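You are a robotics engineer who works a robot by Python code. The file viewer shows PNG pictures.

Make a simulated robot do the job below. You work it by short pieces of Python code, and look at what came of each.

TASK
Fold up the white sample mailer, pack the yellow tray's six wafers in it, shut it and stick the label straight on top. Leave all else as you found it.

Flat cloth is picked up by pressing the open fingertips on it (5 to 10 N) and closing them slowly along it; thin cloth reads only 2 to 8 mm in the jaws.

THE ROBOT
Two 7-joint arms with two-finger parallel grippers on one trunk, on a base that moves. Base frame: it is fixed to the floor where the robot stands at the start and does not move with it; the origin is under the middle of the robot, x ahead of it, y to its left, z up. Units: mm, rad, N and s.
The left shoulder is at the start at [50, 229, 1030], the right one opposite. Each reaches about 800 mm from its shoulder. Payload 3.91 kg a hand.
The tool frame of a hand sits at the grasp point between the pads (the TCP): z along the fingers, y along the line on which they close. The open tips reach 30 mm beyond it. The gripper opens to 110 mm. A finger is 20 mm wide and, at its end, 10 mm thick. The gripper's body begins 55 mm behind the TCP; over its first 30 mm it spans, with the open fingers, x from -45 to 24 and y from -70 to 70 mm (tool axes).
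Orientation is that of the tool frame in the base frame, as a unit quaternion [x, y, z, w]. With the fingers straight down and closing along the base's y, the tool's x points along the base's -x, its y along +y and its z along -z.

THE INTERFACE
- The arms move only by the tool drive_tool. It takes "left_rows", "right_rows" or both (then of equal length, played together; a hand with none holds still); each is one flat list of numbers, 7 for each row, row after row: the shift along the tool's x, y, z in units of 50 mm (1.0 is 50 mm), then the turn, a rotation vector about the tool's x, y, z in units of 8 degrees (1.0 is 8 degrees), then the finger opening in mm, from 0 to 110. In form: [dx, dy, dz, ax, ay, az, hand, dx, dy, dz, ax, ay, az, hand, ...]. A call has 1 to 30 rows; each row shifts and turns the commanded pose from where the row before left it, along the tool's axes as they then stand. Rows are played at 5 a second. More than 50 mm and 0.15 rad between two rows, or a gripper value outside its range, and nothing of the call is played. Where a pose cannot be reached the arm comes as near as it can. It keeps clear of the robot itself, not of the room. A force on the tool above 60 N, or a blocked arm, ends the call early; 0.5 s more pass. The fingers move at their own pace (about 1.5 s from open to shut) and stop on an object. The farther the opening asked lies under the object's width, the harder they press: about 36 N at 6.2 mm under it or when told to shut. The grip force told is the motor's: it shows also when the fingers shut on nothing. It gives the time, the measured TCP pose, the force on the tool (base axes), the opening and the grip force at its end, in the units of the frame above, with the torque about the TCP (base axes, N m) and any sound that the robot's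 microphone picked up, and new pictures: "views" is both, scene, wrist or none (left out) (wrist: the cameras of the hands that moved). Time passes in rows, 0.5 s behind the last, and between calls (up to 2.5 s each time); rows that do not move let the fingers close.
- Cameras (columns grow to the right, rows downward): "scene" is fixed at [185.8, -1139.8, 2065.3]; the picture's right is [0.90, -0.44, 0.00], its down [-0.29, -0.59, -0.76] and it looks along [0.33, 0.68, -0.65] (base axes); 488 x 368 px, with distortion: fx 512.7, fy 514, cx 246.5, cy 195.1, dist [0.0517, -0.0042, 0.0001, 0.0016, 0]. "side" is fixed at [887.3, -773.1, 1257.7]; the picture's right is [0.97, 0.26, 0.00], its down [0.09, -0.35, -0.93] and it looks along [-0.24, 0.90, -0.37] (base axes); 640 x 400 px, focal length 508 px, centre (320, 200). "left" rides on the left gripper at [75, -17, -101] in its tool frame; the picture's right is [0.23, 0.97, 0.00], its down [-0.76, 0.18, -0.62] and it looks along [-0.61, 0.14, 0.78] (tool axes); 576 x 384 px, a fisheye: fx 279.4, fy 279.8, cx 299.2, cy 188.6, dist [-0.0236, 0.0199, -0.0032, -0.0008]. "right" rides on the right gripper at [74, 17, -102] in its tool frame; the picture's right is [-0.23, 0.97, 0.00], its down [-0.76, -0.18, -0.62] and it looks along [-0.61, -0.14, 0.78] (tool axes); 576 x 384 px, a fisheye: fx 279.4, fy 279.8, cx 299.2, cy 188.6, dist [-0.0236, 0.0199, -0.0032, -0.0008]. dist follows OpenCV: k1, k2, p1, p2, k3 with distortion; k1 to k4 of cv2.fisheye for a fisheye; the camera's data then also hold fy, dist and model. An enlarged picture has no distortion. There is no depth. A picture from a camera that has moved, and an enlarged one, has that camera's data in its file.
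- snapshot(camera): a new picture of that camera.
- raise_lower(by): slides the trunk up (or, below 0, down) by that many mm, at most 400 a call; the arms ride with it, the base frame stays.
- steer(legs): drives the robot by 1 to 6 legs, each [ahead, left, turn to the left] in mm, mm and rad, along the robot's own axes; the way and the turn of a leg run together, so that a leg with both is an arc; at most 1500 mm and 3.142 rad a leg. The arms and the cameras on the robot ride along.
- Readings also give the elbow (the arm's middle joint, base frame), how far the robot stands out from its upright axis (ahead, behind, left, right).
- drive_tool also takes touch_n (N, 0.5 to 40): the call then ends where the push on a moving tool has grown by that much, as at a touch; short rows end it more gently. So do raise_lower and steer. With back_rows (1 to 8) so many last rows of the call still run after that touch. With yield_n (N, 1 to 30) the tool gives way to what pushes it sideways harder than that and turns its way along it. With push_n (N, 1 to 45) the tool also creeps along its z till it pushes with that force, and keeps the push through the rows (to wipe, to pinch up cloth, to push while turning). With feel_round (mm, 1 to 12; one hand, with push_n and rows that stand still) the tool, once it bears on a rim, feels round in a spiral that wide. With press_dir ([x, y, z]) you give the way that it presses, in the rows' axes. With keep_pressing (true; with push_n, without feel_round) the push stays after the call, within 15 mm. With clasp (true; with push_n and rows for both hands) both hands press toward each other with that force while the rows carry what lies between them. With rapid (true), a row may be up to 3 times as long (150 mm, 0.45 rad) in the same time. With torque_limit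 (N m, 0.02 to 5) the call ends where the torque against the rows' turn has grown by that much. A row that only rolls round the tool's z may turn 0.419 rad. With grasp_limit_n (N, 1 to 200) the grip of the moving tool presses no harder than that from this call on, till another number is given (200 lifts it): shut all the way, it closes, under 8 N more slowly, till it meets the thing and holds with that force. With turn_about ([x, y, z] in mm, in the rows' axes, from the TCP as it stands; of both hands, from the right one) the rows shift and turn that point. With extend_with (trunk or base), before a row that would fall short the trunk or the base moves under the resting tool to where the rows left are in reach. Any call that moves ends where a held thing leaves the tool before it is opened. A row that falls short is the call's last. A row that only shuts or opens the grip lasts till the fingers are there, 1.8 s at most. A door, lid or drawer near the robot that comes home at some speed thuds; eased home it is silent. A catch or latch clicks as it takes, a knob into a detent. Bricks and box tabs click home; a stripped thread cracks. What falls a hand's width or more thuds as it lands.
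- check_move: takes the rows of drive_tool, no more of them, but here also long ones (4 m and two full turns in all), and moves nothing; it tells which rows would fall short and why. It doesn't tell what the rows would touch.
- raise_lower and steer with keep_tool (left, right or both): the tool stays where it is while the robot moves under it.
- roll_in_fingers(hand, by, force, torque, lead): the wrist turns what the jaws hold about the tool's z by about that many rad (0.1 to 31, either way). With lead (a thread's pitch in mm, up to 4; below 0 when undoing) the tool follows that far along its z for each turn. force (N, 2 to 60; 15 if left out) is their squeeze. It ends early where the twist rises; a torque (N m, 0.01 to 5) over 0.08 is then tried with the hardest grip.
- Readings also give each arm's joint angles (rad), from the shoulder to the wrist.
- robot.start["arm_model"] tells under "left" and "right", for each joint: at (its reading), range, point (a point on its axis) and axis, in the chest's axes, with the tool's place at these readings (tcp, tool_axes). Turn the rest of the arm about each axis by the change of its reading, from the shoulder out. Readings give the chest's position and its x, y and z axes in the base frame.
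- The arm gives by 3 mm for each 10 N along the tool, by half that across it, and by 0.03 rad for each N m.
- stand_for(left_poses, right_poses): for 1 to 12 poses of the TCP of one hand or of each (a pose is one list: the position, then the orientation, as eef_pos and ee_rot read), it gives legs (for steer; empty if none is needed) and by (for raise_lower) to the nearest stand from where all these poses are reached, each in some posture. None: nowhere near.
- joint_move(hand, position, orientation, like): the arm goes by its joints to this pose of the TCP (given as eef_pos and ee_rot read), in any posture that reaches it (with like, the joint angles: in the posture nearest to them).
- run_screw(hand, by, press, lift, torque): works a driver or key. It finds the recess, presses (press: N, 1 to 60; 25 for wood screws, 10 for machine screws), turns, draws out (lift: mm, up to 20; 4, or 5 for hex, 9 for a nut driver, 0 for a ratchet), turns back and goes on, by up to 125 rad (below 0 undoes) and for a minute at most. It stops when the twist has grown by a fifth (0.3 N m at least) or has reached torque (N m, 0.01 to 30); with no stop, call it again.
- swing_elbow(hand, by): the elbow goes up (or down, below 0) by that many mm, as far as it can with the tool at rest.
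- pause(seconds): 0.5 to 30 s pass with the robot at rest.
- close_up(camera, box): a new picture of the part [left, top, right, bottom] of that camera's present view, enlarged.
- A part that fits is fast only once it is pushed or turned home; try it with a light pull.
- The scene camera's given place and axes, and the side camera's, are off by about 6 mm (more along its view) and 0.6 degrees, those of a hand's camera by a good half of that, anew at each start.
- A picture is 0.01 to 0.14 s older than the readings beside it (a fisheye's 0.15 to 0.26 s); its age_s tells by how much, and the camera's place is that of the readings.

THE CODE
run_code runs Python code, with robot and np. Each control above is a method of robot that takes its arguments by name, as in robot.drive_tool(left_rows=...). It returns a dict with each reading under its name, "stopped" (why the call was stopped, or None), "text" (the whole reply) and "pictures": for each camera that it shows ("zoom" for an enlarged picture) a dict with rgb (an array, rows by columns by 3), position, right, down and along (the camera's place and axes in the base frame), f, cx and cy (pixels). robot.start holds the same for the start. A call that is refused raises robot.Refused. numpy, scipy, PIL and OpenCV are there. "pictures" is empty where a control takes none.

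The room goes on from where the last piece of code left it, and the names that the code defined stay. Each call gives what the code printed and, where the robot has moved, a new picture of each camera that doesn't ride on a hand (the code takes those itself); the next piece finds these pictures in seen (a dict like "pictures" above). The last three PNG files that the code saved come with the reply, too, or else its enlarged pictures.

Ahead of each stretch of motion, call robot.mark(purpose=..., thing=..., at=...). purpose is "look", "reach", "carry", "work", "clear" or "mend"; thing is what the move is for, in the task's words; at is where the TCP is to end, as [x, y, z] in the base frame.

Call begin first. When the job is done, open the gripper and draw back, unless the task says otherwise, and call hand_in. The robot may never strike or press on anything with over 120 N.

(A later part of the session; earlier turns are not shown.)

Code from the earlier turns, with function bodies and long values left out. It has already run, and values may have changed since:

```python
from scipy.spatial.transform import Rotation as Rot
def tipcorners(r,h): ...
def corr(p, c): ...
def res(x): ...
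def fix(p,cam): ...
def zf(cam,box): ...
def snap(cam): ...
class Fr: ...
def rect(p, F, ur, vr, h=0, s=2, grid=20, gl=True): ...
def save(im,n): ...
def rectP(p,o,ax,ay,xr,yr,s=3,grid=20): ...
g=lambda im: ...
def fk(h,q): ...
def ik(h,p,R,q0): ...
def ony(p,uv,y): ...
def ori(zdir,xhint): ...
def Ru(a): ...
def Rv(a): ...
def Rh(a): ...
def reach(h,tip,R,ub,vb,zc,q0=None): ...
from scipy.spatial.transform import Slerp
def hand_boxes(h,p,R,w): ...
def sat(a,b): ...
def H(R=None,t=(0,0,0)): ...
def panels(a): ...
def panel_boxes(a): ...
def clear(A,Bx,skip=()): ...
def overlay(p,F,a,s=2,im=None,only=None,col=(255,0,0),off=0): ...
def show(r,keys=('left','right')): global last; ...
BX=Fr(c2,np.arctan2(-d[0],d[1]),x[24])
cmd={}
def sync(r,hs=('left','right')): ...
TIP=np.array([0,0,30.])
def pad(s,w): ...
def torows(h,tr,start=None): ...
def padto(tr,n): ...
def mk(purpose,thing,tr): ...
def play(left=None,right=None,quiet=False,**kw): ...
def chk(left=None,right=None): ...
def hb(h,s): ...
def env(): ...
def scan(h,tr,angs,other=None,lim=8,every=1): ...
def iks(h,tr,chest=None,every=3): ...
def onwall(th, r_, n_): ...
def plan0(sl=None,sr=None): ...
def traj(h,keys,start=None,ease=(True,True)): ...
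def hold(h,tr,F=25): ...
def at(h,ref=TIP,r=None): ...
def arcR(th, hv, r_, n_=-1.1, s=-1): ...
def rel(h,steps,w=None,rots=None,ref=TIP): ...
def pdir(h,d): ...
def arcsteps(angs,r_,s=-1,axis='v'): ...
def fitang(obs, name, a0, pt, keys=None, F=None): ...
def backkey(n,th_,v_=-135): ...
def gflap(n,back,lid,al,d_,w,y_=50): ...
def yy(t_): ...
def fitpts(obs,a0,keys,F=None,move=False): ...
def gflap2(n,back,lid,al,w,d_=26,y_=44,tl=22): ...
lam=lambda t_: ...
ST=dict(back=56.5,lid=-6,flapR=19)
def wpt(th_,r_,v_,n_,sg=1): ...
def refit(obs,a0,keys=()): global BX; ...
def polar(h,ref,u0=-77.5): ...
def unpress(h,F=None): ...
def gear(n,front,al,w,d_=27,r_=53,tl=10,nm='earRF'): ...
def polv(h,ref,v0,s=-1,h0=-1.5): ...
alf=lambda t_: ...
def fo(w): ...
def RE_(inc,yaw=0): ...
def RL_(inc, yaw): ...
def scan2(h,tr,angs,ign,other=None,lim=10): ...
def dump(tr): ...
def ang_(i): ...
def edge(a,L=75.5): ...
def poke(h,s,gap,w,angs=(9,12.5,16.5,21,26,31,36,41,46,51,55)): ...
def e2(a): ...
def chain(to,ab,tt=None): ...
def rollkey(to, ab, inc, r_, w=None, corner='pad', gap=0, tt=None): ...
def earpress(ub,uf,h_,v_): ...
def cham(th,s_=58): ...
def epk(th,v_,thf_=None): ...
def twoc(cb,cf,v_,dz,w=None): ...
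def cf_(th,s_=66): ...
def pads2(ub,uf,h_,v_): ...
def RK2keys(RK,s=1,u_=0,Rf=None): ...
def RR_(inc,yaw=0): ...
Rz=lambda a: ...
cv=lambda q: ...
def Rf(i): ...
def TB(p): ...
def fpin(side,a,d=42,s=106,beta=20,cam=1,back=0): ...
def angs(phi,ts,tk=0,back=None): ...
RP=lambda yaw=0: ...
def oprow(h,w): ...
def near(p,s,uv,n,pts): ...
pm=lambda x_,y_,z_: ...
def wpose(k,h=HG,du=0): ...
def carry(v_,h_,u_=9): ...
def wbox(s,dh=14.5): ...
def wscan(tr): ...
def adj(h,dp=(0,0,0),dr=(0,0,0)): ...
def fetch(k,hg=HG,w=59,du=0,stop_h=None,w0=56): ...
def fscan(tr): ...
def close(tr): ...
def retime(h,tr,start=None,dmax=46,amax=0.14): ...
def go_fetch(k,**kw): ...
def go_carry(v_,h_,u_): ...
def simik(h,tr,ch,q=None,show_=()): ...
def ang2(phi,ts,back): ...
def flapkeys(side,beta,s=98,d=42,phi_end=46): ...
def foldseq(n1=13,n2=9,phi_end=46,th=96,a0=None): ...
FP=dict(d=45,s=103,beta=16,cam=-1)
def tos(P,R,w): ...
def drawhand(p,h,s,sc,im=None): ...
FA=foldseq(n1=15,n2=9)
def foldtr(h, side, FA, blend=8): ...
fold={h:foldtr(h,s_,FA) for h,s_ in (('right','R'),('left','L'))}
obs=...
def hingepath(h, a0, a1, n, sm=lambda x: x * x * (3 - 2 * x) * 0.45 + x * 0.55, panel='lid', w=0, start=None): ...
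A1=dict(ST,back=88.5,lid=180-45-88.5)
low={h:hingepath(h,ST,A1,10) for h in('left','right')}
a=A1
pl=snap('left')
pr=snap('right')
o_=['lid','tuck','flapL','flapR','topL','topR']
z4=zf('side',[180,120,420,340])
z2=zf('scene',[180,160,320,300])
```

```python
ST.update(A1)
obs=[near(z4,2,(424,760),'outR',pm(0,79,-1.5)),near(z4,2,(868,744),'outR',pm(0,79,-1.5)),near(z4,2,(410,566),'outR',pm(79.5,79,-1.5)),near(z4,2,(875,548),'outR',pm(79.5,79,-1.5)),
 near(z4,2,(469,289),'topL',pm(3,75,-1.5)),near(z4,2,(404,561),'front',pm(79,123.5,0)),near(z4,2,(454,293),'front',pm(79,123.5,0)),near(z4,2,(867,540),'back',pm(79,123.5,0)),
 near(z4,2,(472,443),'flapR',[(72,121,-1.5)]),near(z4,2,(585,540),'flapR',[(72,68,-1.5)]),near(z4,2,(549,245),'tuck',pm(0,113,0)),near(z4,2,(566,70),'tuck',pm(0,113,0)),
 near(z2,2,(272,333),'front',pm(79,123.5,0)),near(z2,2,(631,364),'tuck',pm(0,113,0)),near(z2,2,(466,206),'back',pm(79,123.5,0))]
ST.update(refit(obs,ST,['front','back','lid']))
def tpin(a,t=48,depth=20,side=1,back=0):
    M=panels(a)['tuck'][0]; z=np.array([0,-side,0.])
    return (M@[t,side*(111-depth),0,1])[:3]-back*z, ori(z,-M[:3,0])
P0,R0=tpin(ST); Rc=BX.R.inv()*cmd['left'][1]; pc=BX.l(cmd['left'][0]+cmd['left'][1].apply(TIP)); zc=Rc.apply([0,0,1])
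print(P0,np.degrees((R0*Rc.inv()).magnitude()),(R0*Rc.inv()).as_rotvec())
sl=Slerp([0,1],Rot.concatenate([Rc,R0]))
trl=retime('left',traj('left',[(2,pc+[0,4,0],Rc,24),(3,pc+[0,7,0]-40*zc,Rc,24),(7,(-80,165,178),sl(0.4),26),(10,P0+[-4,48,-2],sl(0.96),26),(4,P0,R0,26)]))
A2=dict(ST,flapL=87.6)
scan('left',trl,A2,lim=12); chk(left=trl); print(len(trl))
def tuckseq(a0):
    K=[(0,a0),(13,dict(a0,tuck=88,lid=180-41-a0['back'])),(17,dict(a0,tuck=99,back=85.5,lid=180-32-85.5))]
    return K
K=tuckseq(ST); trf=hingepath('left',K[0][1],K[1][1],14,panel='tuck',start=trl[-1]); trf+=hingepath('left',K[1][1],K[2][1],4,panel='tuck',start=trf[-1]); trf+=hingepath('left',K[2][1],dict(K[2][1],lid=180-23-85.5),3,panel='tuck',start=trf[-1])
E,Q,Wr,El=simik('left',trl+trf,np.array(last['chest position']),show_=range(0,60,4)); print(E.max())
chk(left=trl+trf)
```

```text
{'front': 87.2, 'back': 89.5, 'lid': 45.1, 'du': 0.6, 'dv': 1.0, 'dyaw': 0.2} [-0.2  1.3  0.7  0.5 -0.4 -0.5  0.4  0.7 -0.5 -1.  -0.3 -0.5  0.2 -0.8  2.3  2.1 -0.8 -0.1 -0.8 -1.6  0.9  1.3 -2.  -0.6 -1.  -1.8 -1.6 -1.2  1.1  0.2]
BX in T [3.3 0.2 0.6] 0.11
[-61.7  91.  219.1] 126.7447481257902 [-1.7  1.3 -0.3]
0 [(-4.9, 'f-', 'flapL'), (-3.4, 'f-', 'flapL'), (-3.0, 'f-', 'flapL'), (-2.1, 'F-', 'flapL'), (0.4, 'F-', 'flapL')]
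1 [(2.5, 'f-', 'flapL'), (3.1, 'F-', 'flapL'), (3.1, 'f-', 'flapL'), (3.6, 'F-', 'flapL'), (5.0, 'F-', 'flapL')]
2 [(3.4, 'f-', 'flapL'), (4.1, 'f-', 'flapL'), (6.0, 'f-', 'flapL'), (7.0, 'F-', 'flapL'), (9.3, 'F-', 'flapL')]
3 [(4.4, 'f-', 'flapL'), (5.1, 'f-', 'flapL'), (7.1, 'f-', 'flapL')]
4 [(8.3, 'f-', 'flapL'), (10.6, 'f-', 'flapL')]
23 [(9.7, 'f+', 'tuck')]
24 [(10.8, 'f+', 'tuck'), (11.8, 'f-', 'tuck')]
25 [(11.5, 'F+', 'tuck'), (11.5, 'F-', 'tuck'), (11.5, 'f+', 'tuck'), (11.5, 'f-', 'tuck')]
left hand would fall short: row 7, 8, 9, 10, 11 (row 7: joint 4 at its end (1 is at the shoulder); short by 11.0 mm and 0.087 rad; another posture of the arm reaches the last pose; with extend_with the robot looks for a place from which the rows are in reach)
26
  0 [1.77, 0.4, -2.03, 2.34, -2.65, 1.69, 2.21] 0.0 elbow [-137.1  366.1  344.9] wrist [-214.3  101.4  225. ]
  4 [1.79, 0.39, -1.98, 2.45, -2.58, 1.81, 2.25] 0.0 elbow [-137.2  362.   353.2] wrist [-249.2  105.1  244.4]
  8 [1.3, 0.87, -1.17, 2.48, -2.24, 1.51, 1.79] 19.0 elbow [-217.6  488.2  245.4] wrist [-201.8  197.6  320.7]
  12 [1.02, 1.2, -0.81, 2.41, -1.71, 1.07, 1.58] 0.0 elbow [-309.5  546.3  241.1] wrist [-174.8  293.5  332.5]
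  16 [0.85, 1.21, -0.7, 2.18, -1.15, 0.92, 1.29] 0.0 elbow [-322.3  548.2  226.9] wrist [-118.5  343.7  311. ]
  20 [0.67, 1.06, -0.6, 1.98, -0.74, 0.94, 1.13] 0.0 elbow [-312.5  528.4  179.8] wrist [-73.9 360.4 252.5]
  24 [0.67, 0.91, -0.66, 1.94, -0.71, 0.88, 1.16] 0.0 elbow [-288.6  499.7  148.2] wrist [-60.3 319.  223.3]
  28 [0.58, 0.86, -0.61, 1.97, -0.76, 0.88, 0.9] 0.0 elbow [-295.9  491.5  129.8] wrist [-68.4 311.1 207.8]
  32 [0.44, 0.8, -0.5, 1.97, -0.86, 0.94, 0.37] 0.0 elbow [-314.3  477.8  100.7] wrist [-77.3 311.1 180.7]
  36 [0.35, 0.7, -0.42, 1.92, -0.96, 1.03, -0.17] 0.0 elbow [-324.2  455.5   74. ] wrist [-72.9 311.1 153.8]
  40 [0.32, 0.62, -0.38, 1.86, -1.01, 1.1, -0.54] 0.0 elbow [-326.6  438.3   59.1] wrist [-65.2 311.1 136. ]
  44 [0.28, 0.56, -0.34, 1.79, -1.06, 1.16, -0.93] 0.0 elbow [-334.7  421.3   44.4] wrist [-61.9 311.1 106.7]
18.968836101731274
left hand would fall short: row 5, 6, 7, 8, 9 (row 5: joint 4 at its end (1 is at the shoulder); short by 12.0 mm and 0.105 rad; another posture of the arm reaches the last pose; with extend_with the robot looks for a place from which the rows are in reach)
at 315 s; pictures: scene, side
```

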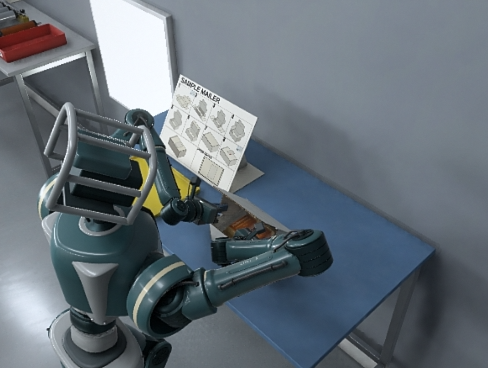

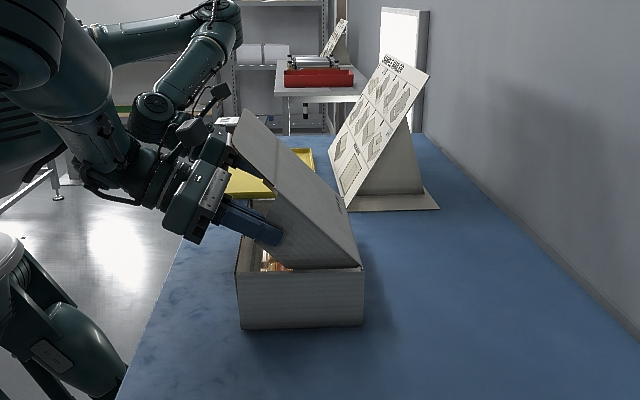

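```python
trl=retime('left',traj('left',[(2,pc+[0,5,0],Rc,26),(3,pc+[0,9,0]-34*zc,Rc,26),(3,pc+[0,50,4]-30*zc,sl(0.12),26),(4,(-38,185,160),sl(0.42),26),(9,P0+[0,48,-2],sl(0.97),26),(4,P0,R0,26)]))
scan('left',trl,A2,lim=12); print(len(trl)); torows('left',trl)
trf=hingepath('left',K[0][1],K[1][1],14,panel='tuck',start=trl[-1]); trf+=hingepath('left',K[1][1],K[2][1],4,panel='tuck',start=trf[-1]); trf+=hingepath('left',K[2][1],dict(K[2][1],lid=180-23-85.5),3,panel='tuck',start=trf[-1])
chk(left=trl); chk(left=trl+trf)
# right hand: backstop behind the rear right corner
RB=RR_(45,8); PB=np.array([90.5,-106,13.])
Rr=BX.R.inv()*cmd['right'][1]; pr_=BX.l(cmd['right'][0]+cmd['right'][1].apply(TIP)); zr=Rr.apply([0,0,1])
print(np.degrees((RB*Rr.inv()).magnitude()),RB.as_matrix().round(2))
for nm,RB_ in(('cam to robot',RB),('cam away',RB*Rz(180)),('cam up',RB*Rz(-90)),('cam up2',RB*Rz(90))):
    print(nm,RB_.apply([1,0,0]).round(2),np.degrees((RB_*Rr.inv()).magnitude()).round())
    sr=Slerp([0,1],Rot.concatenate([Rr,RB_]))
    t_=traj('right',[(2,pr_+[0,-5,0],Rr,26),(3,pr_+[0,-9,0]-34*zr,Rr,26),(3,pr_+[0,-50,4]-30*zr,sr(0.12),26),(12,(95,-185,80),sr(0.9),0),(4,PB,RB_,0)])
    E,Q,Wr,El=simik('right',t_,np.array(last['chest position']),show_=(4,8,14,19,23)); print(E.max())
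    print([q for q in clear(hb('right',t_[-1]),panel_boxes(dict(ST,back=85))+env()) if q[0]<15][:6])
```

```text
0 [(-4.1, 'f-', 'flapL'), (-3.3, 'f-', 'flapL'), (-2.2, 'f-', 'flapL'), (-2.0, 'F-', 'flapL'), (0.3, 'F-', 'flapL')]
1 [(4.1, 'F-', 'flapL'), (4.4, 'f-', 'flapL'), (4.9, 'f-', 'flapL'), (5.0, 'F-', 'flapL'), (6.9, 'F-', 'flapL')]
2 [(5.7, 'f-', 'flapL'), (6.3, 'f-', 'flapL'), (8.2, 'f-', 'flapL'), (8.3, 'F-', 'flapL'), (9.0, 'F-', 'flapL')]
3 [(6.9, 'f-', 'flapL'), (7.5, 'f-', 'flapL'), (9.5, 'f-', 'flapL')]
4 [(8.5, 'f-', 'flapL'), (9.0, 'f-', 'flapL'), (10.9, 'f-', 'flapL'), (11.5, 'f+', 'flapL')]
5 [(3.6, 'f+', 'flapL'), (7.6, 'f+', 'flapL'), (11.0, 'f+', 'flapL')]
6 [(1.7, 'f+', 'flapL'), (5.8, 'f+', 'flapL'), (10.7, 'f+', 'flapL')]
23 [(10.9, 'f+', 'tuck'), (11.8, 'f-', 'tuck')]
24 [(11.3, 'f+', 'tuck'), (11.5, 'f-', 'tuck')]
25 [(11.5, 'F+', 'tuck'), (11.5, 'F-', 'tuck'), (11.5, 'f+', 'tuck'), (11.5, 'f-', 'tuck')]
26
left hand would fall short: row 8 (row 8: joint 4 at its end (1 is at the shoulder); short by 17.0 mm and 0.087 rad; another posture of the arm reaches the last pose; with extend_with the robot looks for a place from which the rows are in reach)
left hand would fall short: row 6 (row 6: joint 4 at its end (1 is at the shoulder); short by 28.0 mm and 0.209 rad; another posture of the arm reaches the last pose; with extend_with the robot looks for a place from which the rows are in reach)
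168.7585879898088 [[-1.  -0.1 -0.1]
 [-0.1  0.7  0.7]
 [-0.   0.7 -0.7]]
cam to robot [-1.  -0.1 -0. ] 169.0
  4 [2.32, 0.27, -2.54, 2.48, -2.56, 1.31, 2.6] 22.6 elbow [-196.8 -267.6  489.4] wrist [-221.   -97.9  242.4]
  8 [-0.08, 0.18, 0.12, 2.48, -2.6, 1.17, -0.39] 24.0 elbow [-434.9 -253.3   -8.9] wrist [-218.6 -237.4  199.3]
  14 [0.3, 0.55, 0.08, 1.78, -1.59, 1.26, -1.78] 0.0 elbow [-332.3 -359.4   51.2] wrist [ -63.2 -358.5  185.1]
  19 [0.94, 0.49, -0.31, 0.97, -1.63, 1.77, -2.81] 0.0 elbow [-195.2 -335.7  147.8] wrist [  97.3 -360.8  212.4]
  23 [0.98, 0.44, -0.69, 0.97, -1.57, 1.58, -2.97] 5.0 elbow [-182.6 -314.6  149.6] wrist [ 111.7 -257.6  171.7]
42.009539007334524
[(-3.0, 'F+', 'back'), (-1.3, 'F+', 'earRB'), (-1.3, 'f+', 'back'), (0.3, 'f-', 'back'), (1.4, 'f+', 'earRB'), (2.0, 'F+', 'outR')]
cam away [1.  0.1 0. ] 77.0
  4 [2.32, 0.27, -2.54, 2.48, -2.56, 1.31, 2.6] 22.6 elbow [-196.8 -267.6  489.4] wrist [-221.   -97.9  242.4]
  8 [2.38, 0.98, -2.54, 2.48, -2.5, 0.91, 1.9] 12.4 elbow [-292.  -445.5  417.4] wrist [-194.  -196.   281.4]
  14 [2.13, 1.02, -2.3, 1.85, -1.19, 0.63, 0.55] 0.0 elbow [-273.2 -450.6  377.5] wrist [ -40.2 -281.2  291.9]
  19 [1.69, 0.75, -1.98, 1.09, -0.59, 1.18, -0.08] 0.0 elbow [-190.6 -393.   315.7] wrist [  94.8 -329.2  246.3]
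  23 [1.51, 0.54, -1.95, 0.93, -0.52, 1.17, -0.12] 0.0 elbow [-155.3 -339.8  270.7] wrist [ 116.  -259.6  169.2]
27.759121946037094
[(-3.0, 'F-', 'back'), (-1.3, 'F-', 'earRB'), (-1.3, 'f-', 'back'), (0.3, 'f+', 'back'), (1.4, 'f-', 'earRB'), (2.0, 'F-', 'outR')]
cam up [ 0.1 -0.7 -0.7] 122.0
  4 [2.32, 0.27, -2.54, 2.48, -2.56, 1.31, 2.6] 22.6 elbow [-196.8 -267.6  489.4] wrist [-221.   -97.9  242.4]
  8 [2.45, 0.75, -2.54, 2.48, -2.32, 1.02, 2.29] 1.1 elbow [-267.1 -398.5  465.4] wrist [-195.7 -162.3  293.8]
  14 [2.17, 0.81, -2.31, 1.75, -1.18, 0.88, 1.59] 0.0 elbow [-237.5 -410.3  411.5] wrist [  -9.8 -235.7  321.9]
  19 [1.73, 0.67, -2.07, 1.02, -0.58, 1.25, 1.36] 0.0 elbow [-177.3 -374.1  327.9] wrist [ 108.9 -315.8  256.9]
  23 [1.54, 0.53, -2.02, 0.93, -0.45, 1.16, 1.43] 0.0 elbow [-153.4 -337.2  277.6] wrist [ 116.  -259.6  169.2]
22.62004477282717
[(-3.9, 'F+', 'earRB'), (-3.5, 'F+', 'back'), (-1.3, 'f+', 'back'), (-1.0, 'F+', 'outR'), (1.4, 'f+', 'earRB'), (2.4, 'F+', 'inR')]
cam up2 [-0.1  0.7  0.7] 103.0
  4 [2.32, 0.27, -2.54, 2.48, -2.56, 1.31, 2.6] 22.6 elbow [-196.8 -267.6  489.4] wrist [-221.   -97.9  242.4]
  8 [2.27, 1.16, -2.54, 2.48, -2.8, 0.8, 1.62] 21.1 elbow [-317.3 -474.9  369.1] wrist [-199.4 -223.9  253. ]
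  14 [1.89, 1.19, -2.1, 1.87, -1.0, 0.47, -0.7] 0.0 elbow [-303.  -476.7  327. ] wrist [ -58.  -320.3  250.5]
  19 [1.58, 0.79, -1.83, 1.08, -0.61, 1.19, -1.54] 0.0 elbow [-198.  -402.4  293.8] wrist [  90.3 -344.2  231.8]
  23 [1.46, 0.56, -1.84, 0.93, -0.62, 1.19, -1.65] 0.0 elbow [-158.1 -342.8  260.2] wrist [ 116.  -259.6  169.2]
34.40142302060442
[(-3.9, 'F-', 'earRB'), (-3.5, 'F-', 'back'), (-1.3, 'f-', 'back'), (-1.0, 'F-', 'outR'), (1.4, 'f-', 'earRB'), (2.4, 'F-', 'inR')]
at 315 s; pictures: scene, side
```

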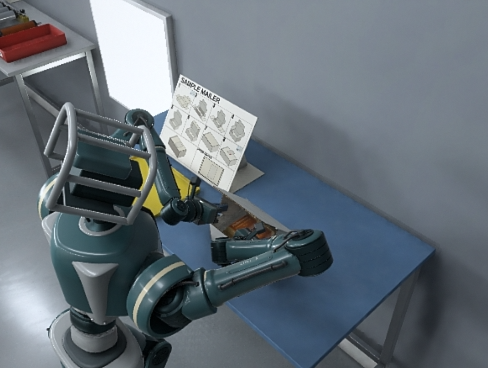

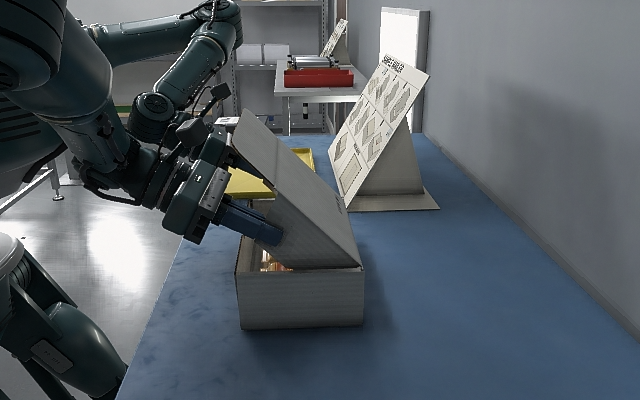

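```python
CHs=np.array(last['chest position'])
def wkeys(h,Rc,Rt,specs):
    # specs: rows, tip, wrist direction point, roll fraction, w ; roll interpolated after swing
    out=[]; z0=Rc.apply([0,0,1])
    def swing(R,z):
        a=R.apply([0,0,1]); c=np.cross(a,z); n=np.linalg.norm(c); return R if n<1e-9 else Rot.from_rotvec(c/n*np.arctan2(n,a@z))*R
    Rs=[];R=Rc
    for s in specs:
        z=np.array(s[1],float)-np.array(s[2],float); z/=np.linalg.norm(z); R=swing(R,z); Rs.append(R)
    roll=(swing(Rs[-1],Rt.apply([0,0,1])).inv()*Rt).as_rotvec()[2]
    return [(s[0],s[1],R*Rot.from_rotvec([0,0,roll*s[3]]),s[4]) for s,R in zip(specs,Rs)],np.degrees(roll)
kl,ro=wkeys('left',Rc,R0,[(2,pc+[0,5,0],pc+[0,5,0]-220*zc,0,26),(3,pc+[0,8,0]-36*zc,pc+[0,-8,0]-256*zc,0,26),(3,(-52,165,138),(-236,128,240),0.02,26),(4,(-12,205,155),(-185,260,235),0.2,26),(9,P0+[2,48,-2],P0+[-10,268,2],0.95,26)])
print(ro); trl=retime('left',traj('left',kl+[(4,P0,R0,26)])); scan('left',trl,A2,lim=10); chk(left=trl); print(len(trl))
E,Q,Wr,El=simik('left',trl,CHs); print(E.max(),Q[:,3].round(2))
RB=RR_(45,12)*Rz(180); PB=np.array([92,-108,13.]); print([q for q in clear(hb('right',tos(PB,RB,0)),panel_boxes(dict(ST,back=85))+env()) if q[0]<25][:8])
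kr,ro=wkeys('right',Rr,RB,[(2,pr_+[0,-5,0],pr_+[0,10,0]-220*zr,0,28),(3,pr_+[0,-9,0]-35*zr,pr_+[0,58,-8]-250*zr,0,28),(3,(-50,-170,136),(-225,-70,225),0,28),(4,(5,-225,130),(-180,-175,235),0.1,20),(8,(100,-190,75),(70,-330,245),0.85,0)])
print(ro); trr=retime('right',traj('right',kr+[(4,PB+[6,-14,14],RB,0),(2,PB,RB,0)])); scan('right',trr,dict(A2,flapR=87.6),other=[trl[-1]],lim=10); chk(right=trr); print(len(trr))
E,Q,Wr,El=simik('right',trr,CHs); print(E.max(),Q[:,3].round(2))
```

```text
-104.05123920657144
0 [(-4.0, 'f-', 'flapL'), (-3.3, 'f-', 'flapL'), (-2.1, 'f-', 'flapL'), (-2.0, 'F-', 'flapL'), (0.3, 'F-', 'flapL')]
1 [(4.0, 'F-', 'flapL'), (4.4, 'f-', 'flapL'), (4.9, 'F-', 'flapL'), (4.9, 'f-', 'flapL'), (6.8, 'f-', 'flapL')]
2 [(5.0, 'f-', 'flapL'), (5.6, 'f-', 'flapL'), (7.4, 'F-', 'flapL'), (7.4, 'f-', 'flapL'), (9.6, 'F-', 'flapL')]
3 [(6.3, 'f-', 'flapL'), (6.9, 'f-', 'flapL'), (8.7, 'f-', 'flapL')]
4 [(8.4, 'f-', 'flapL')]
5 [(3.9, 'f+', 'flapL'), (6.8, 'f+', 'flapL'), (9.5, 'f+', 'flapL')]
6 [(3.0, 'f+', 'flapL'), (4.4, 'f+', 'flapL'), (7.1, 'f+', 'flapL')]
left hand would fall short: row 9, 10, 11, 12, 13 (row 9: joint 4 at its end (1 is at the shoulder); short by 7.0 mm and 0.052 rad; another posture of the arm reaches the last pose; with extend_with the robot looks for a place from which the rows are in reach)
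29
16.00325987625132 [2.3 2.3 2.4 2.4 2.4 2.4 2.5 2.5 2.5 2.5 2.5 2.5 2.5 2.4 2.4 2.4 2.3 2.2 2.2 2.2 2.1 2.1 2.  2.  1.9 1.9 1.9 1.9 1.9]
[(-0.6, 'F-', 'back'), (-0.1, 'f-', 'back'), (1.0, 'F-', 'earRB'), (1.9, 'f+', 'back'), (3.6, 'f-', 'earRB'), (4.3, 'F-', 'outR'), (4.9, 'f+', 'earRB'), (5.7, 'F+', 'outR')]
5.670658491243774
0 [(0.5, 'F+', 'flapR'), (0.5, 'f+', 'flapR'), (0.6, 'f+', 'flapR'), (2.0, 'F+', 'flapR'), (2.1, 'f+', 'flapR')]
1 [(8.9, 'F+', 'flapR'), (9.0, 'F+', 'flapR'), (9.0, 'f+', 'flapR'), (9.2, 'f+', 'flapR'), (9.9, 'f-', 'flapR')]
2 [(9.0, 'f-', 'flapR'), (9.0, 'f-', 'flapR'), (9.3, 'f+', 'flapR'), (9.7, 'F+', 'flapR'), (9.8, 'f+', 'flapR')]
3 [(8.2, 'f-', 'flapR'), (9.5, 'f-', 'flapR')]
4 [(6.9, 'f-', 'flapR'), (8.4, 'f-', 'flapR')]
5 [(-3.3, 'f-', 'flapR'), (-1.5, 'f-', 'flapR'), (3.0, 'f-', 'flapR')]
6 [(5.2, 'f-', 'flapR'), (5.5, 'f-', 'flapR'), (7.4, 'f-', 'flapR')]
23 [(8.4, 'f-', 'back'), (8.4, 'f-', 'outR'), (9.6, 'f-', 'earRB')]
24 [(7.4, 'f-', 'back'), (9.0, 'f+', 'back'), (9.2, 'f+', 'outR'), (9.2, 'f-', 'outR'), (9.5, 'F-', 'outR')]
25 [(4.4, 'f-', 'back'), (5.9, 'F-', 'back'), (5.9, 'f+', 'back'), (6.4, 'F-', 'outR'), (7.4, 'F-', 'earRB')]
26 [(1.6, 'f-', 'back'), (3.1, 'F-', 'back'), (3.1, 'f+', 'back'), (4.3, 'F-', 'outR'), (4.7, 'F-', 'earRB')]
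every row is in reach
27
0.014714591612991521 [2.4 2.4 2.4 2.5 2.4 2.4 2.4 2.4 2.5 2.5 2.4 2.4 2.4 2.3 2.2 2.  1.9 1.7 1.6 1.4 1.2 1.1 1.  0.9 0.8 0.8 0.8]
at 315 s; pictures: scene, side
```

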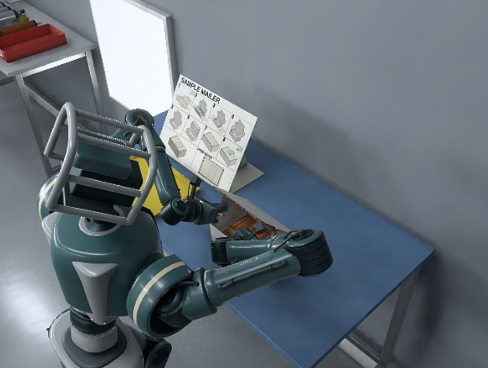

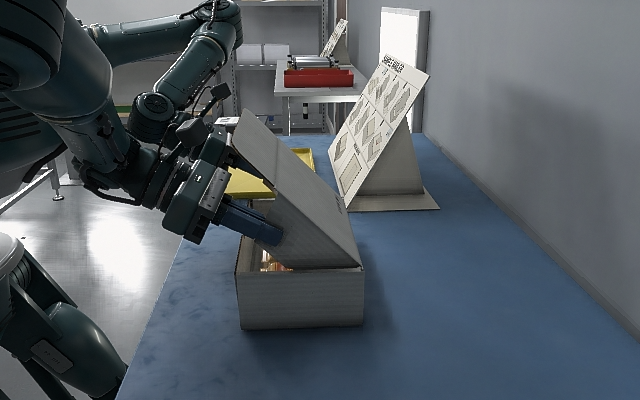

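```python
kl,ro=wkeys('left',Rc,R0,[(2,pc+[0,5,0],pc+[0,5,0]-220*zc,0,26),(3,pc+[0,8,0]-43*zc,pc+[0,-12,-6]-263*zc,0,26),(2,(-62,160,139),(-255,115,222),0.0,26),(4,(8,205,150),(-198,205,200),0.12,26),(4,(-5,195,185),(-135,365,215),0.45,26),(7,P0+[2,44,-2],P0+[-6,264,2],0.96,26)])
trl=retime('left',traj('left',kl+[(3,P0,R0,26)])); scan('left',trl,A2,lim=10); chk(left=trl); print(len(trl)); torows('left',trl)
E,Q,Wr,El=simik('left',trl,CHs); print(E.max(),np.round(Q[:,3],2).tolist())
kr,ro=wkeys('right',Rr,RB,[(2,pr_+[0,-4,0],pr_+[0,12,0]-220*zr,0,28),(4,pr_+[0,-6,0]-45*zr,pr_+[0,75,-12]-255*zr,0,28),(2,(-58,-165,140),(-235,-60,220),0,28),(4,(5,-225,130),(-180,-170,230),0.1,20),(8,(100,-190,75),(70,-330,245),0.85,0)])
trr=retime('right',traj('right',kr+[(4,PB+[6,-14,14],RB,0),(2,PB,RB,0)])); scan('right',trr[:20],dict(A2,flapR=87.6),other=[trl[-1]],lim=10); chk(right=trr); print(len(trr)); torows('right',trr)
E,Q,Wr,El=simik('right',trr,CHs); print(E.max(),np.round(Q[:,3],2).tolist())
```

```text
0 [(-4.0, 'f-', 'flapL'), (-3.3, 'f-', 'flapL'), (-2.1, 'f-', 'flapL'), (-2.0, 'F-', 'flapL'), (0.3, 'F-', 'flapL')]
1 [(4.0, 'F-', 'flapL'), (4.3, 'f-', 'flapL'), (4.9, 'F-', 'flapL'), (4.9, 'f-', 'flapL'), (6.8, 'F-', 'flapL')]
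2 [(5.0, 'f-', 'flapL'), (5.5, 'f-', 'flapL'), (7.3, 'f-', 'flapL'), (9.2, 'F-', 'flapL')]
3 [(6.7, 'f-', 'flapL'), (7.1, 'f-', 'flapL'), (8.8, 'f-', 'flapL')]
5 [(8.2, 'f+', 'flapL'), (9.9, 'f+', 'flapL')]
left hand would fall short: row 10, 11, 12, 13, 14, 15, 16, 17, 18, 19, 20, 21, 22 (row 10: joint 3, 5 at its end (1 is at the shoulder); short by 5.0 mm and 0.017 rad; another posture of the arm reaches the last pose; with extend_with the robot looks for a place from which the rows are in reach)
31
32.32403747464577 [2.34, 2.34, 2.36, 2.4, 2.41, 2.44, 2.47, 2.48, 2.48, 2.45, 2.42, 2.44, 2.45, 2.44, 2.42, 2.37, 2.32, 2.26, 2.19, 2.15, 2.12, 2.1, 2.08, 2.05, 2.03, 2.0, 1.97, 1.93, 1.94, 1.94, 1.94]
0 [(-0.1, 'F+', 'flapR'), (-0.1, 'f+', 'flapR'), (0.1, 'f+', 'flapR'), (1.4, 'F+', 'flapR'), (1.5, 'f+', 'flapR')]
1 [(7.4, 'F+', 'flapR'), (7.5, 'F+', 'flapR'), (7.5, 'f+', 'flapR'), (7.8, 'f+', 'flapR'), (8.9, 'F+', 'flapR')]
2 [(7.3, 'F+', 'flapR'), (7.3, 'f+', 'flapR'), (7.8, 'f+', 'flapR'), (8.6, 'F+', 'flapR'), (8.6, 'f+', 'flapR')]
3 [(8.9, 'f+', 'flapR'), (9.7, 'f+', 'flapR')]
6 [(3.5, 'f-', 'flapR'), (5.4, 'f-', 'flapR')]
every row is in reach
28
0.01455898737120066 [2.44, 2.43, 2.42, 2.43, 2.44, 2.41, 2.41, 2.43, 2.46, 2.48, 2.45, 2.41, 2.37, 2.31, 2.22, 2.1, 1.97, 1.83, 1.68, 1.52, 1.35, 1.2, 1.11, 1.02, 0.91, 0.78, 0.8, 0.82]
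at 315 s; pictures: scene, side
```

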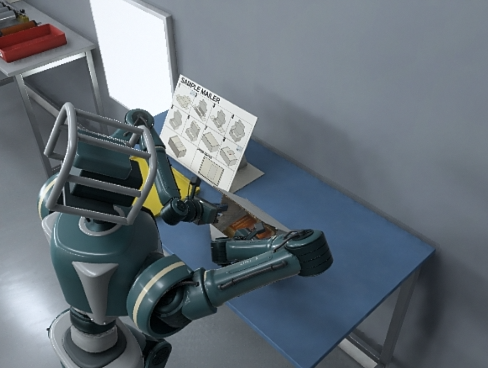

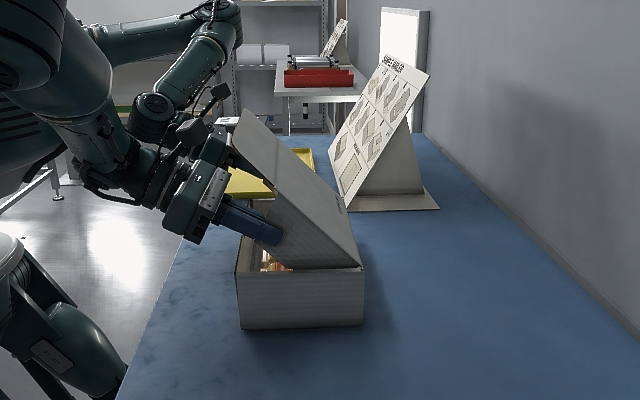

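```python
kl,ro=wkeys('left',Rc,R0,[(2,pc+[0,5,0],pc+[0,5,0]-220*zc,0,26),(3,pc+[0,8,0]-43*zc,pc+[0,-12,-2]-263*zc,0,26),(2,(-60,160,138),(-250,112,238),0.0,26),(4,(8,200,145),(-170,205,275),0.15,26),(5,(-15,182,180),(-120,345,285),0.5,26),(6,P0+[2,42,-2],P0+[-6,262,8],0.96,26)])
trl=retime('left',traj('left',kl+[(3,P0,R0,26)])); scan('left',trl[4:],A2,lim=10); chk(left=trl); print(len(trl)); torows('left',trl)
E,Q,Wr,El=simik('left',trl,CHs,show_=range(0,40,3)); print(E.max(),np.round(Q[:,3],2).tolist())
trf=hingepath('left',K[0][1],K[1][1],14,panel='tuck',start=trl[-1]); trf+=hingepath('left',K[1][1],K[2][1],4,panel='tuck',start=trf[-1]); trf+=hingepath('left',K[2][1],dict(K[2][1],lid=180-23-85.5),3,panel='tuck',start=trf[-1])
chk(left=trl+trf)
```

```text
1 [(6.9, 'f+', 'flapL'), (9.1, 'f+', 'flapL')]
every row is in reach
28
  0 [1.77, 0.4, -2.03, 2.34, -2.66, 1.69, 2.21] 0.0 elbow [-137.3  366.6  345. ] wrist [-214.3  101.9  225. ]
  3 [1.78, 0.34, -1.98, 2.4, -2.56, 1.85, 2.26] 0.0 elbow [-132.6  349.6  349.4] wrist [-241.6   92.1  238.9]
  6 [1.8, 0.4, -2.01, 2.46, -2.52, 1.96, 2.28] 0.0 elbow [-139.   367.5  352.7] wrist [-247.2  111.2  238.7]
  9 [1.87, 0.8, -2.01, 2.4, -2.57, 1.44, 2.11] 0.0 elbow [-204.   472.6  354.8] wrist [-181.8  186.1  266.5]
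  12 [1.89, 1.07, -1.94, 2.35, -2.38, 0.99, 1.97] 0.0 elbow [-264.6  525.   341.5] wrist [-154.2  249.9  291.4]
  15 [1.9, 1.25, -1.93, 2.26, -1.89, 0.57, 1.63] 0.0 elbow [-312.8  551.2  327.3] wrist [-133.5  311.6  298. ]
  18 [1.71, 1.31, -1.77, 2.13, -1.0, 0.48, 0.95] 0.0 elbow [-326.4  557.7  305.9] wrist [-107.3  352.9  284.8]
  21 [1.53, 1.28, -1.61, 2.03, -0.45, 0.64, 0.7] 0.0 elbow [-317.4  554.6  290.8] wrist [-85.5 364.5 269.3]
  24 [1.35, 1.19, -1.54, 1.94, -0.07, 0.77, 0.6] 0.0 elbow [-293.9  543.3  267.9] wrist [-65.  352.5 227.6]
  27 [1.33, 1.08, -1.53, 1.94, -0.03, 0.7, 0.61] 0.0 elbow [-265.1  526.6  258.1] wrist [-59.  311.1 219.7]
0.012347070954810281 [2.34, 2.34, 2.36, 2.4, 2.41, 2.43, 2.46, 2.48, 2.45, 2.4, 2.37, 2.36, 2.35, 2.33, 2.3, 2.26, 2.22, 2.17, 2.13, 2.09, 2.06, 2.03, 2.0, 1.97, 1.94, 1.94, 1.95, 1.94]
every row is in reach
at 315 s; pictures: scene, side
```

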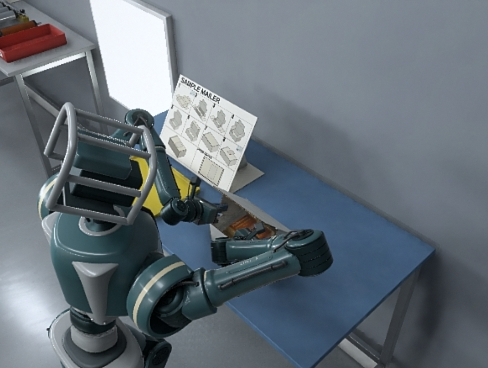

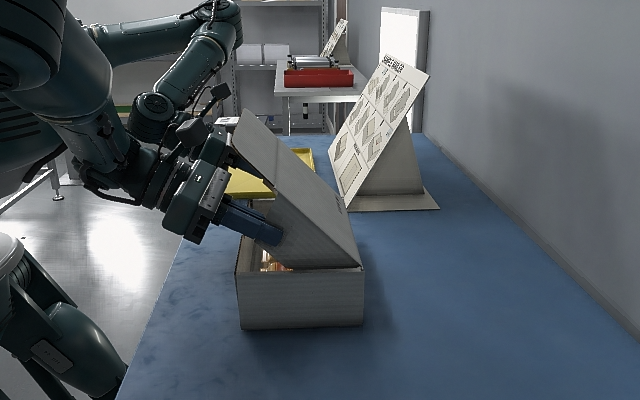

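```python
tr=oprow('left',26)+[(p_,R_,26) for p_,R_,w_ in trl[1:-3]]
robot.mark(purpose='reach',thing='tuck flap of the mailer',at=[round(float(v_)) for v_ in trl[-1][0]]); r=play(left=tr); show(r,('right',))
ST.update(flapL=87.6); a=ST
pl=snap('left'); o_=['lid','tuck','flapL','flapR','topL','topR','front']
save(overlay(pl,BX,a,2,only=o_),'a.png')
z4=zf('side',[180,100,420,340]); save(overlay(z4,BX,a,2,only=o_+['outR']),'b.png'); z2=zf('scene',[180,160,320,300]); save(overlay(z2,BX,a,2,only=o_),'c.png')
```

```text
t 321.1 stopped: None
left tip [-61.2 134.4 217.2] z [0.04, -1.0, -0.04] x [0.74, 0.05, -0.67] F [0.  0.  0.2] w 25.4 0.0 elb [-293.4  543.   274.8] q [1.44, 1.2, -1.64, 1.94, -0.01, 0.78, 0.55]
["left joints allow a turn about the tool's z of: [4.363, -2.967]"]
   left meas-cmd [-1.5  1.7 -0. ] [-0.3  0.   0.1] tq [0.01, 0.02, 0.01]
t 321.1 stopped: None
right tip [ -24.6 -112.5  120.8] z [0.88, -0.03, -0.48] x [0.47, -0.09, 0.88] F [-0.2 -1.4  2.4] w 2.6 11.8 elb [-181.1 -354.1  395.8] q [2.0, 0.58, -2.31, 2.46, -2.74, 1.48, 2.27]
["left joints allow a turn about the tool's z of: [4.363, -2.967]"]
at 321 s; pictures: scene, side, a.png, b.png, c.png
```

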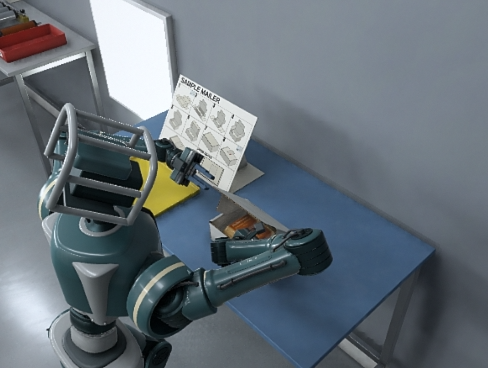

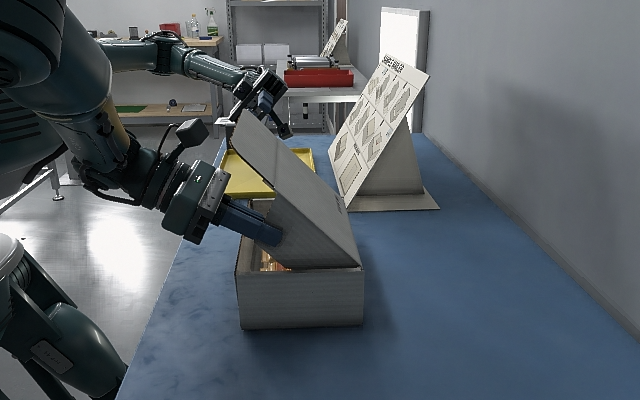

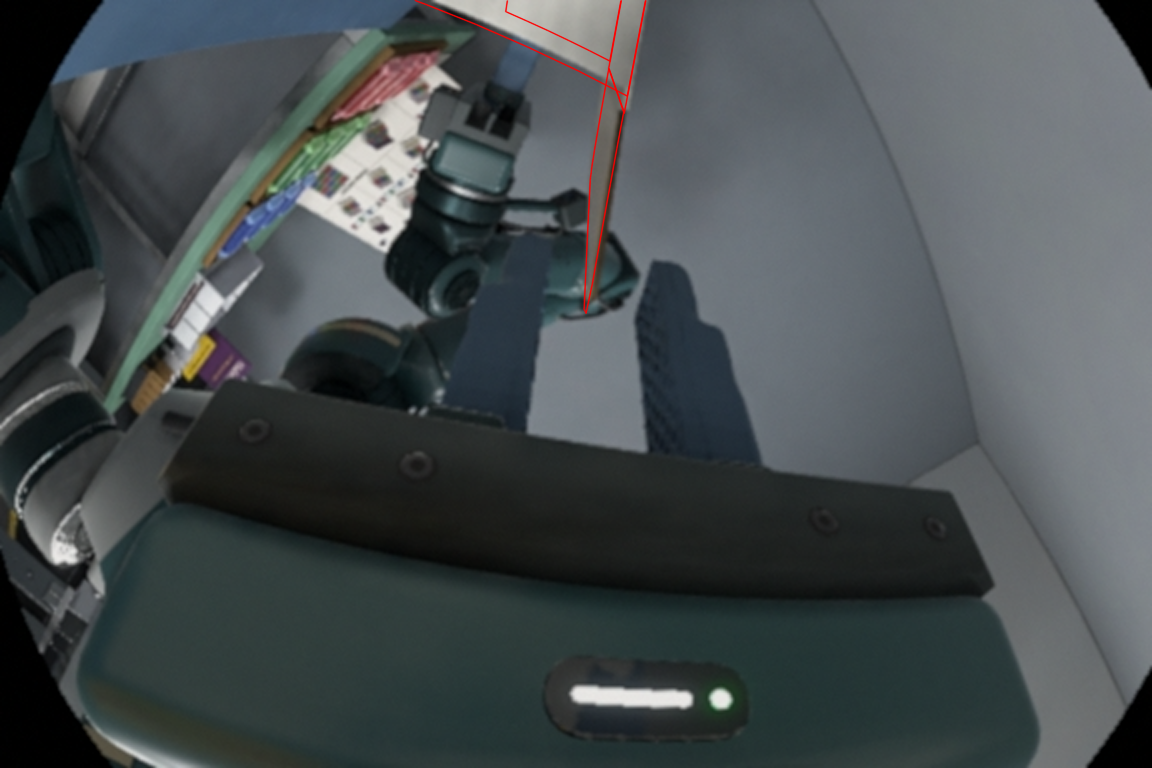

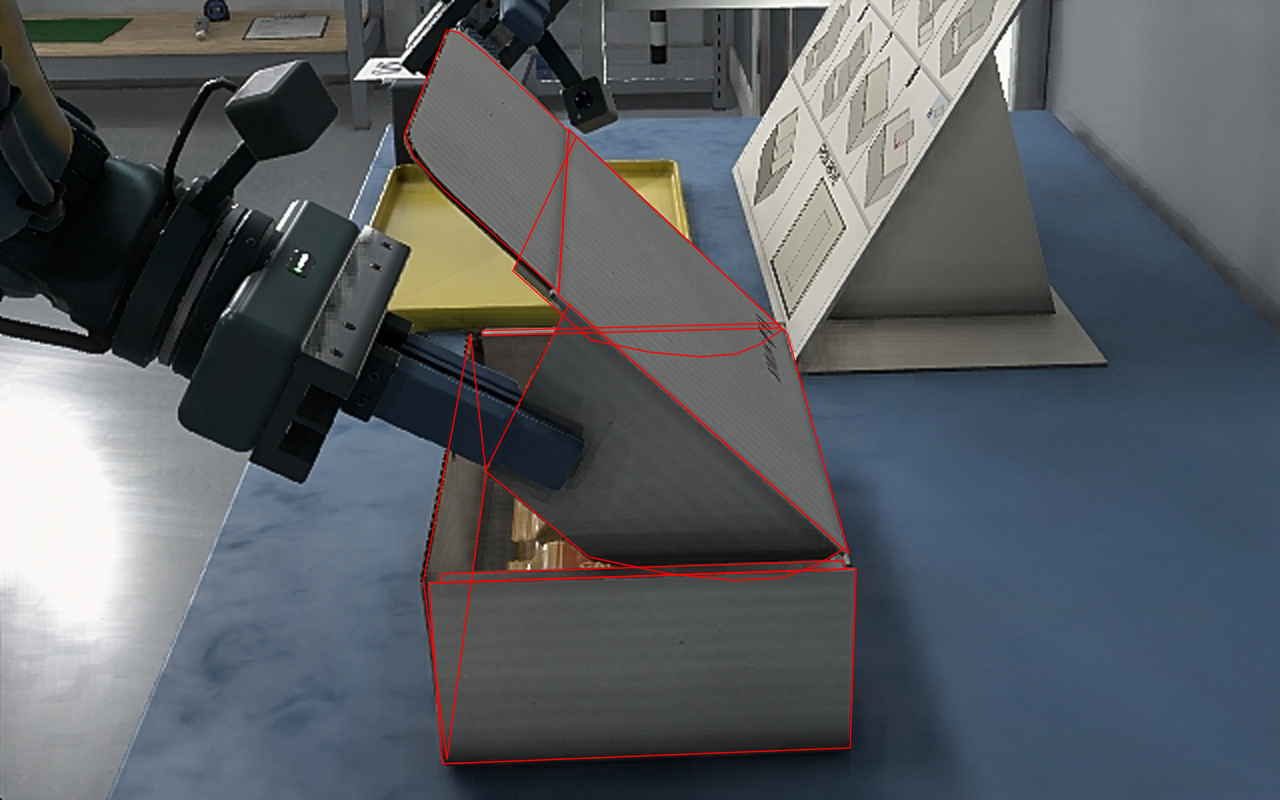

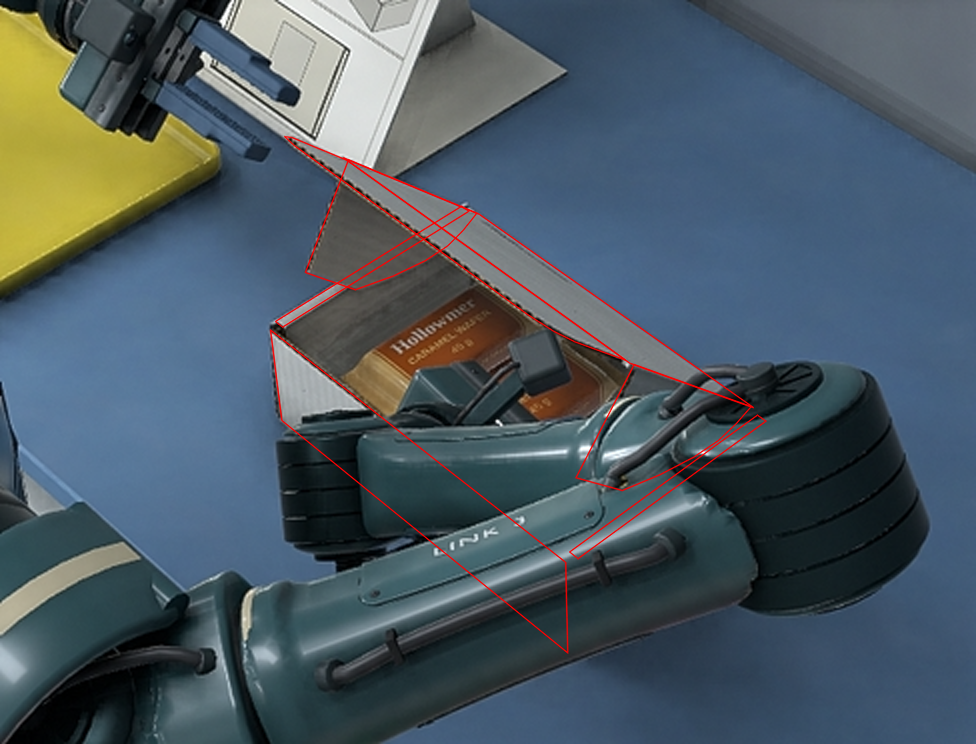

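```python
adj('left',(-0.8,0.8,0))
tr=close(traj('left',[(3,P0,R0,26)],ease=(True,True)))
mk('reach','tuck flap of the mailer',tr); r=play(left=tr,grasp_limit_n=40)
PB=np.array([90.8,-108,13.])
kr,ro=wkeys('right',Rr,RB,[(1,pr_+[0,-3,0],pr_+[0,6,0]-220*zr,0,28),(4,pr_+[0,-5,0]-46*zr,pr_+[0,75,-12]-256*zr,0,28),(2,(-61,-162,141),(-237,-56,221),0,28),(4,(5,-225,130),(-180,-170,230),0.1,20),(8,(100,-190,75),(70,-330,245),0.85,0)])
s0=oprow('right',28); trr=s0+retime('right',traj('right',kr+[(4,PB+[7,-14,14],RB,0),(2,PB,RB,0)],start=s0[0]),start=s0[0]); scan('right',trr[:12],dict(ST,flapR=87.6),lim=6); chk(right=trr)
if not r['stopped'] and 1.5<r['left_grip_width']<4:
    mk('reach','back of the mailer',trr); r=play(right=trr); show(r,('left',))
ST.update(flapR=87.6); a=ST
pl=snap('left'); pr=snap('right')
save(np.hstack([overlay(pl,BX,a,1.3,only=o_),overlay(pr,BX,a,1.3,only=o_+['back','outR'])]),'a.png')
z4=zf('side',[180,100,420,340]); save(overlay(z4,BX,a,2,only=o_+['outR']),'b.png'); z2=zf('scene',[180,160,320,300]); save(overlay(z2,BX,a,2,only=o_),'c.png')
```

```text
t 322.9 stopped: None
left tip [-63.2  89.4 219. ] z [0.0, -1.0, -0.0] x [0.71, 0.0, -0.71] F [0.6 0.  2.2] w 1.8 35.7 elb [-263.1  526.2  269.3] q [1.38, 1.08, -1.61, 1.94, 0.03, 0.7, 0.54]
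["left joints allow a turn about the tool's z of: [4.538, -2.967]"]
   left meas-cmd [-1.6 -1.6 -0.1] [ 0.  -0.2  0.2] tq [0.0, -0.15, 0.0]
0 [(5.9, 'F+', 'flapR')]
6 [(5.2, 'f-', 'flapR')]
every row is in reach
t 329.4 stopped: None
right tip [  88.6 -108.3   13.2] z [-0.14, 0.69, -0.71] x [0.98, 0.2, 0.0] F [ 0.  -0.5  0.1] w 0.0 28.1 elb [-153.3 -327.7  259.6] q [1.44, 0.51, -1.83, 0.85, -0.62, 1.27, -0.15]
["right joints allow a turn about the tool's z of: [3.316, -2.967]"]
   right meas-cmd [-2.4 -0.3  0.2] [-0.1 -0.1 -0.4] tq [0.0, 0.0, -0.04]
t 329.4 stopped: None
left tip [-63.5  89.7 218.7] z [0.01, -1.0, -0.0] x [0.7, 0.01, -0.71] F [-0.6  0.1  2.5] w 1.8 36.2 elb [-264.1  525.3  268.4] q [1.38, 1.08, -1.61, 1.94, 0.03, 0.7, 0.55]
["right joints allow a turn about the tool's z of: [3.316, -2.967]"]
at 329 s; pictures: scene, side, a.png, b.png, c.png
```

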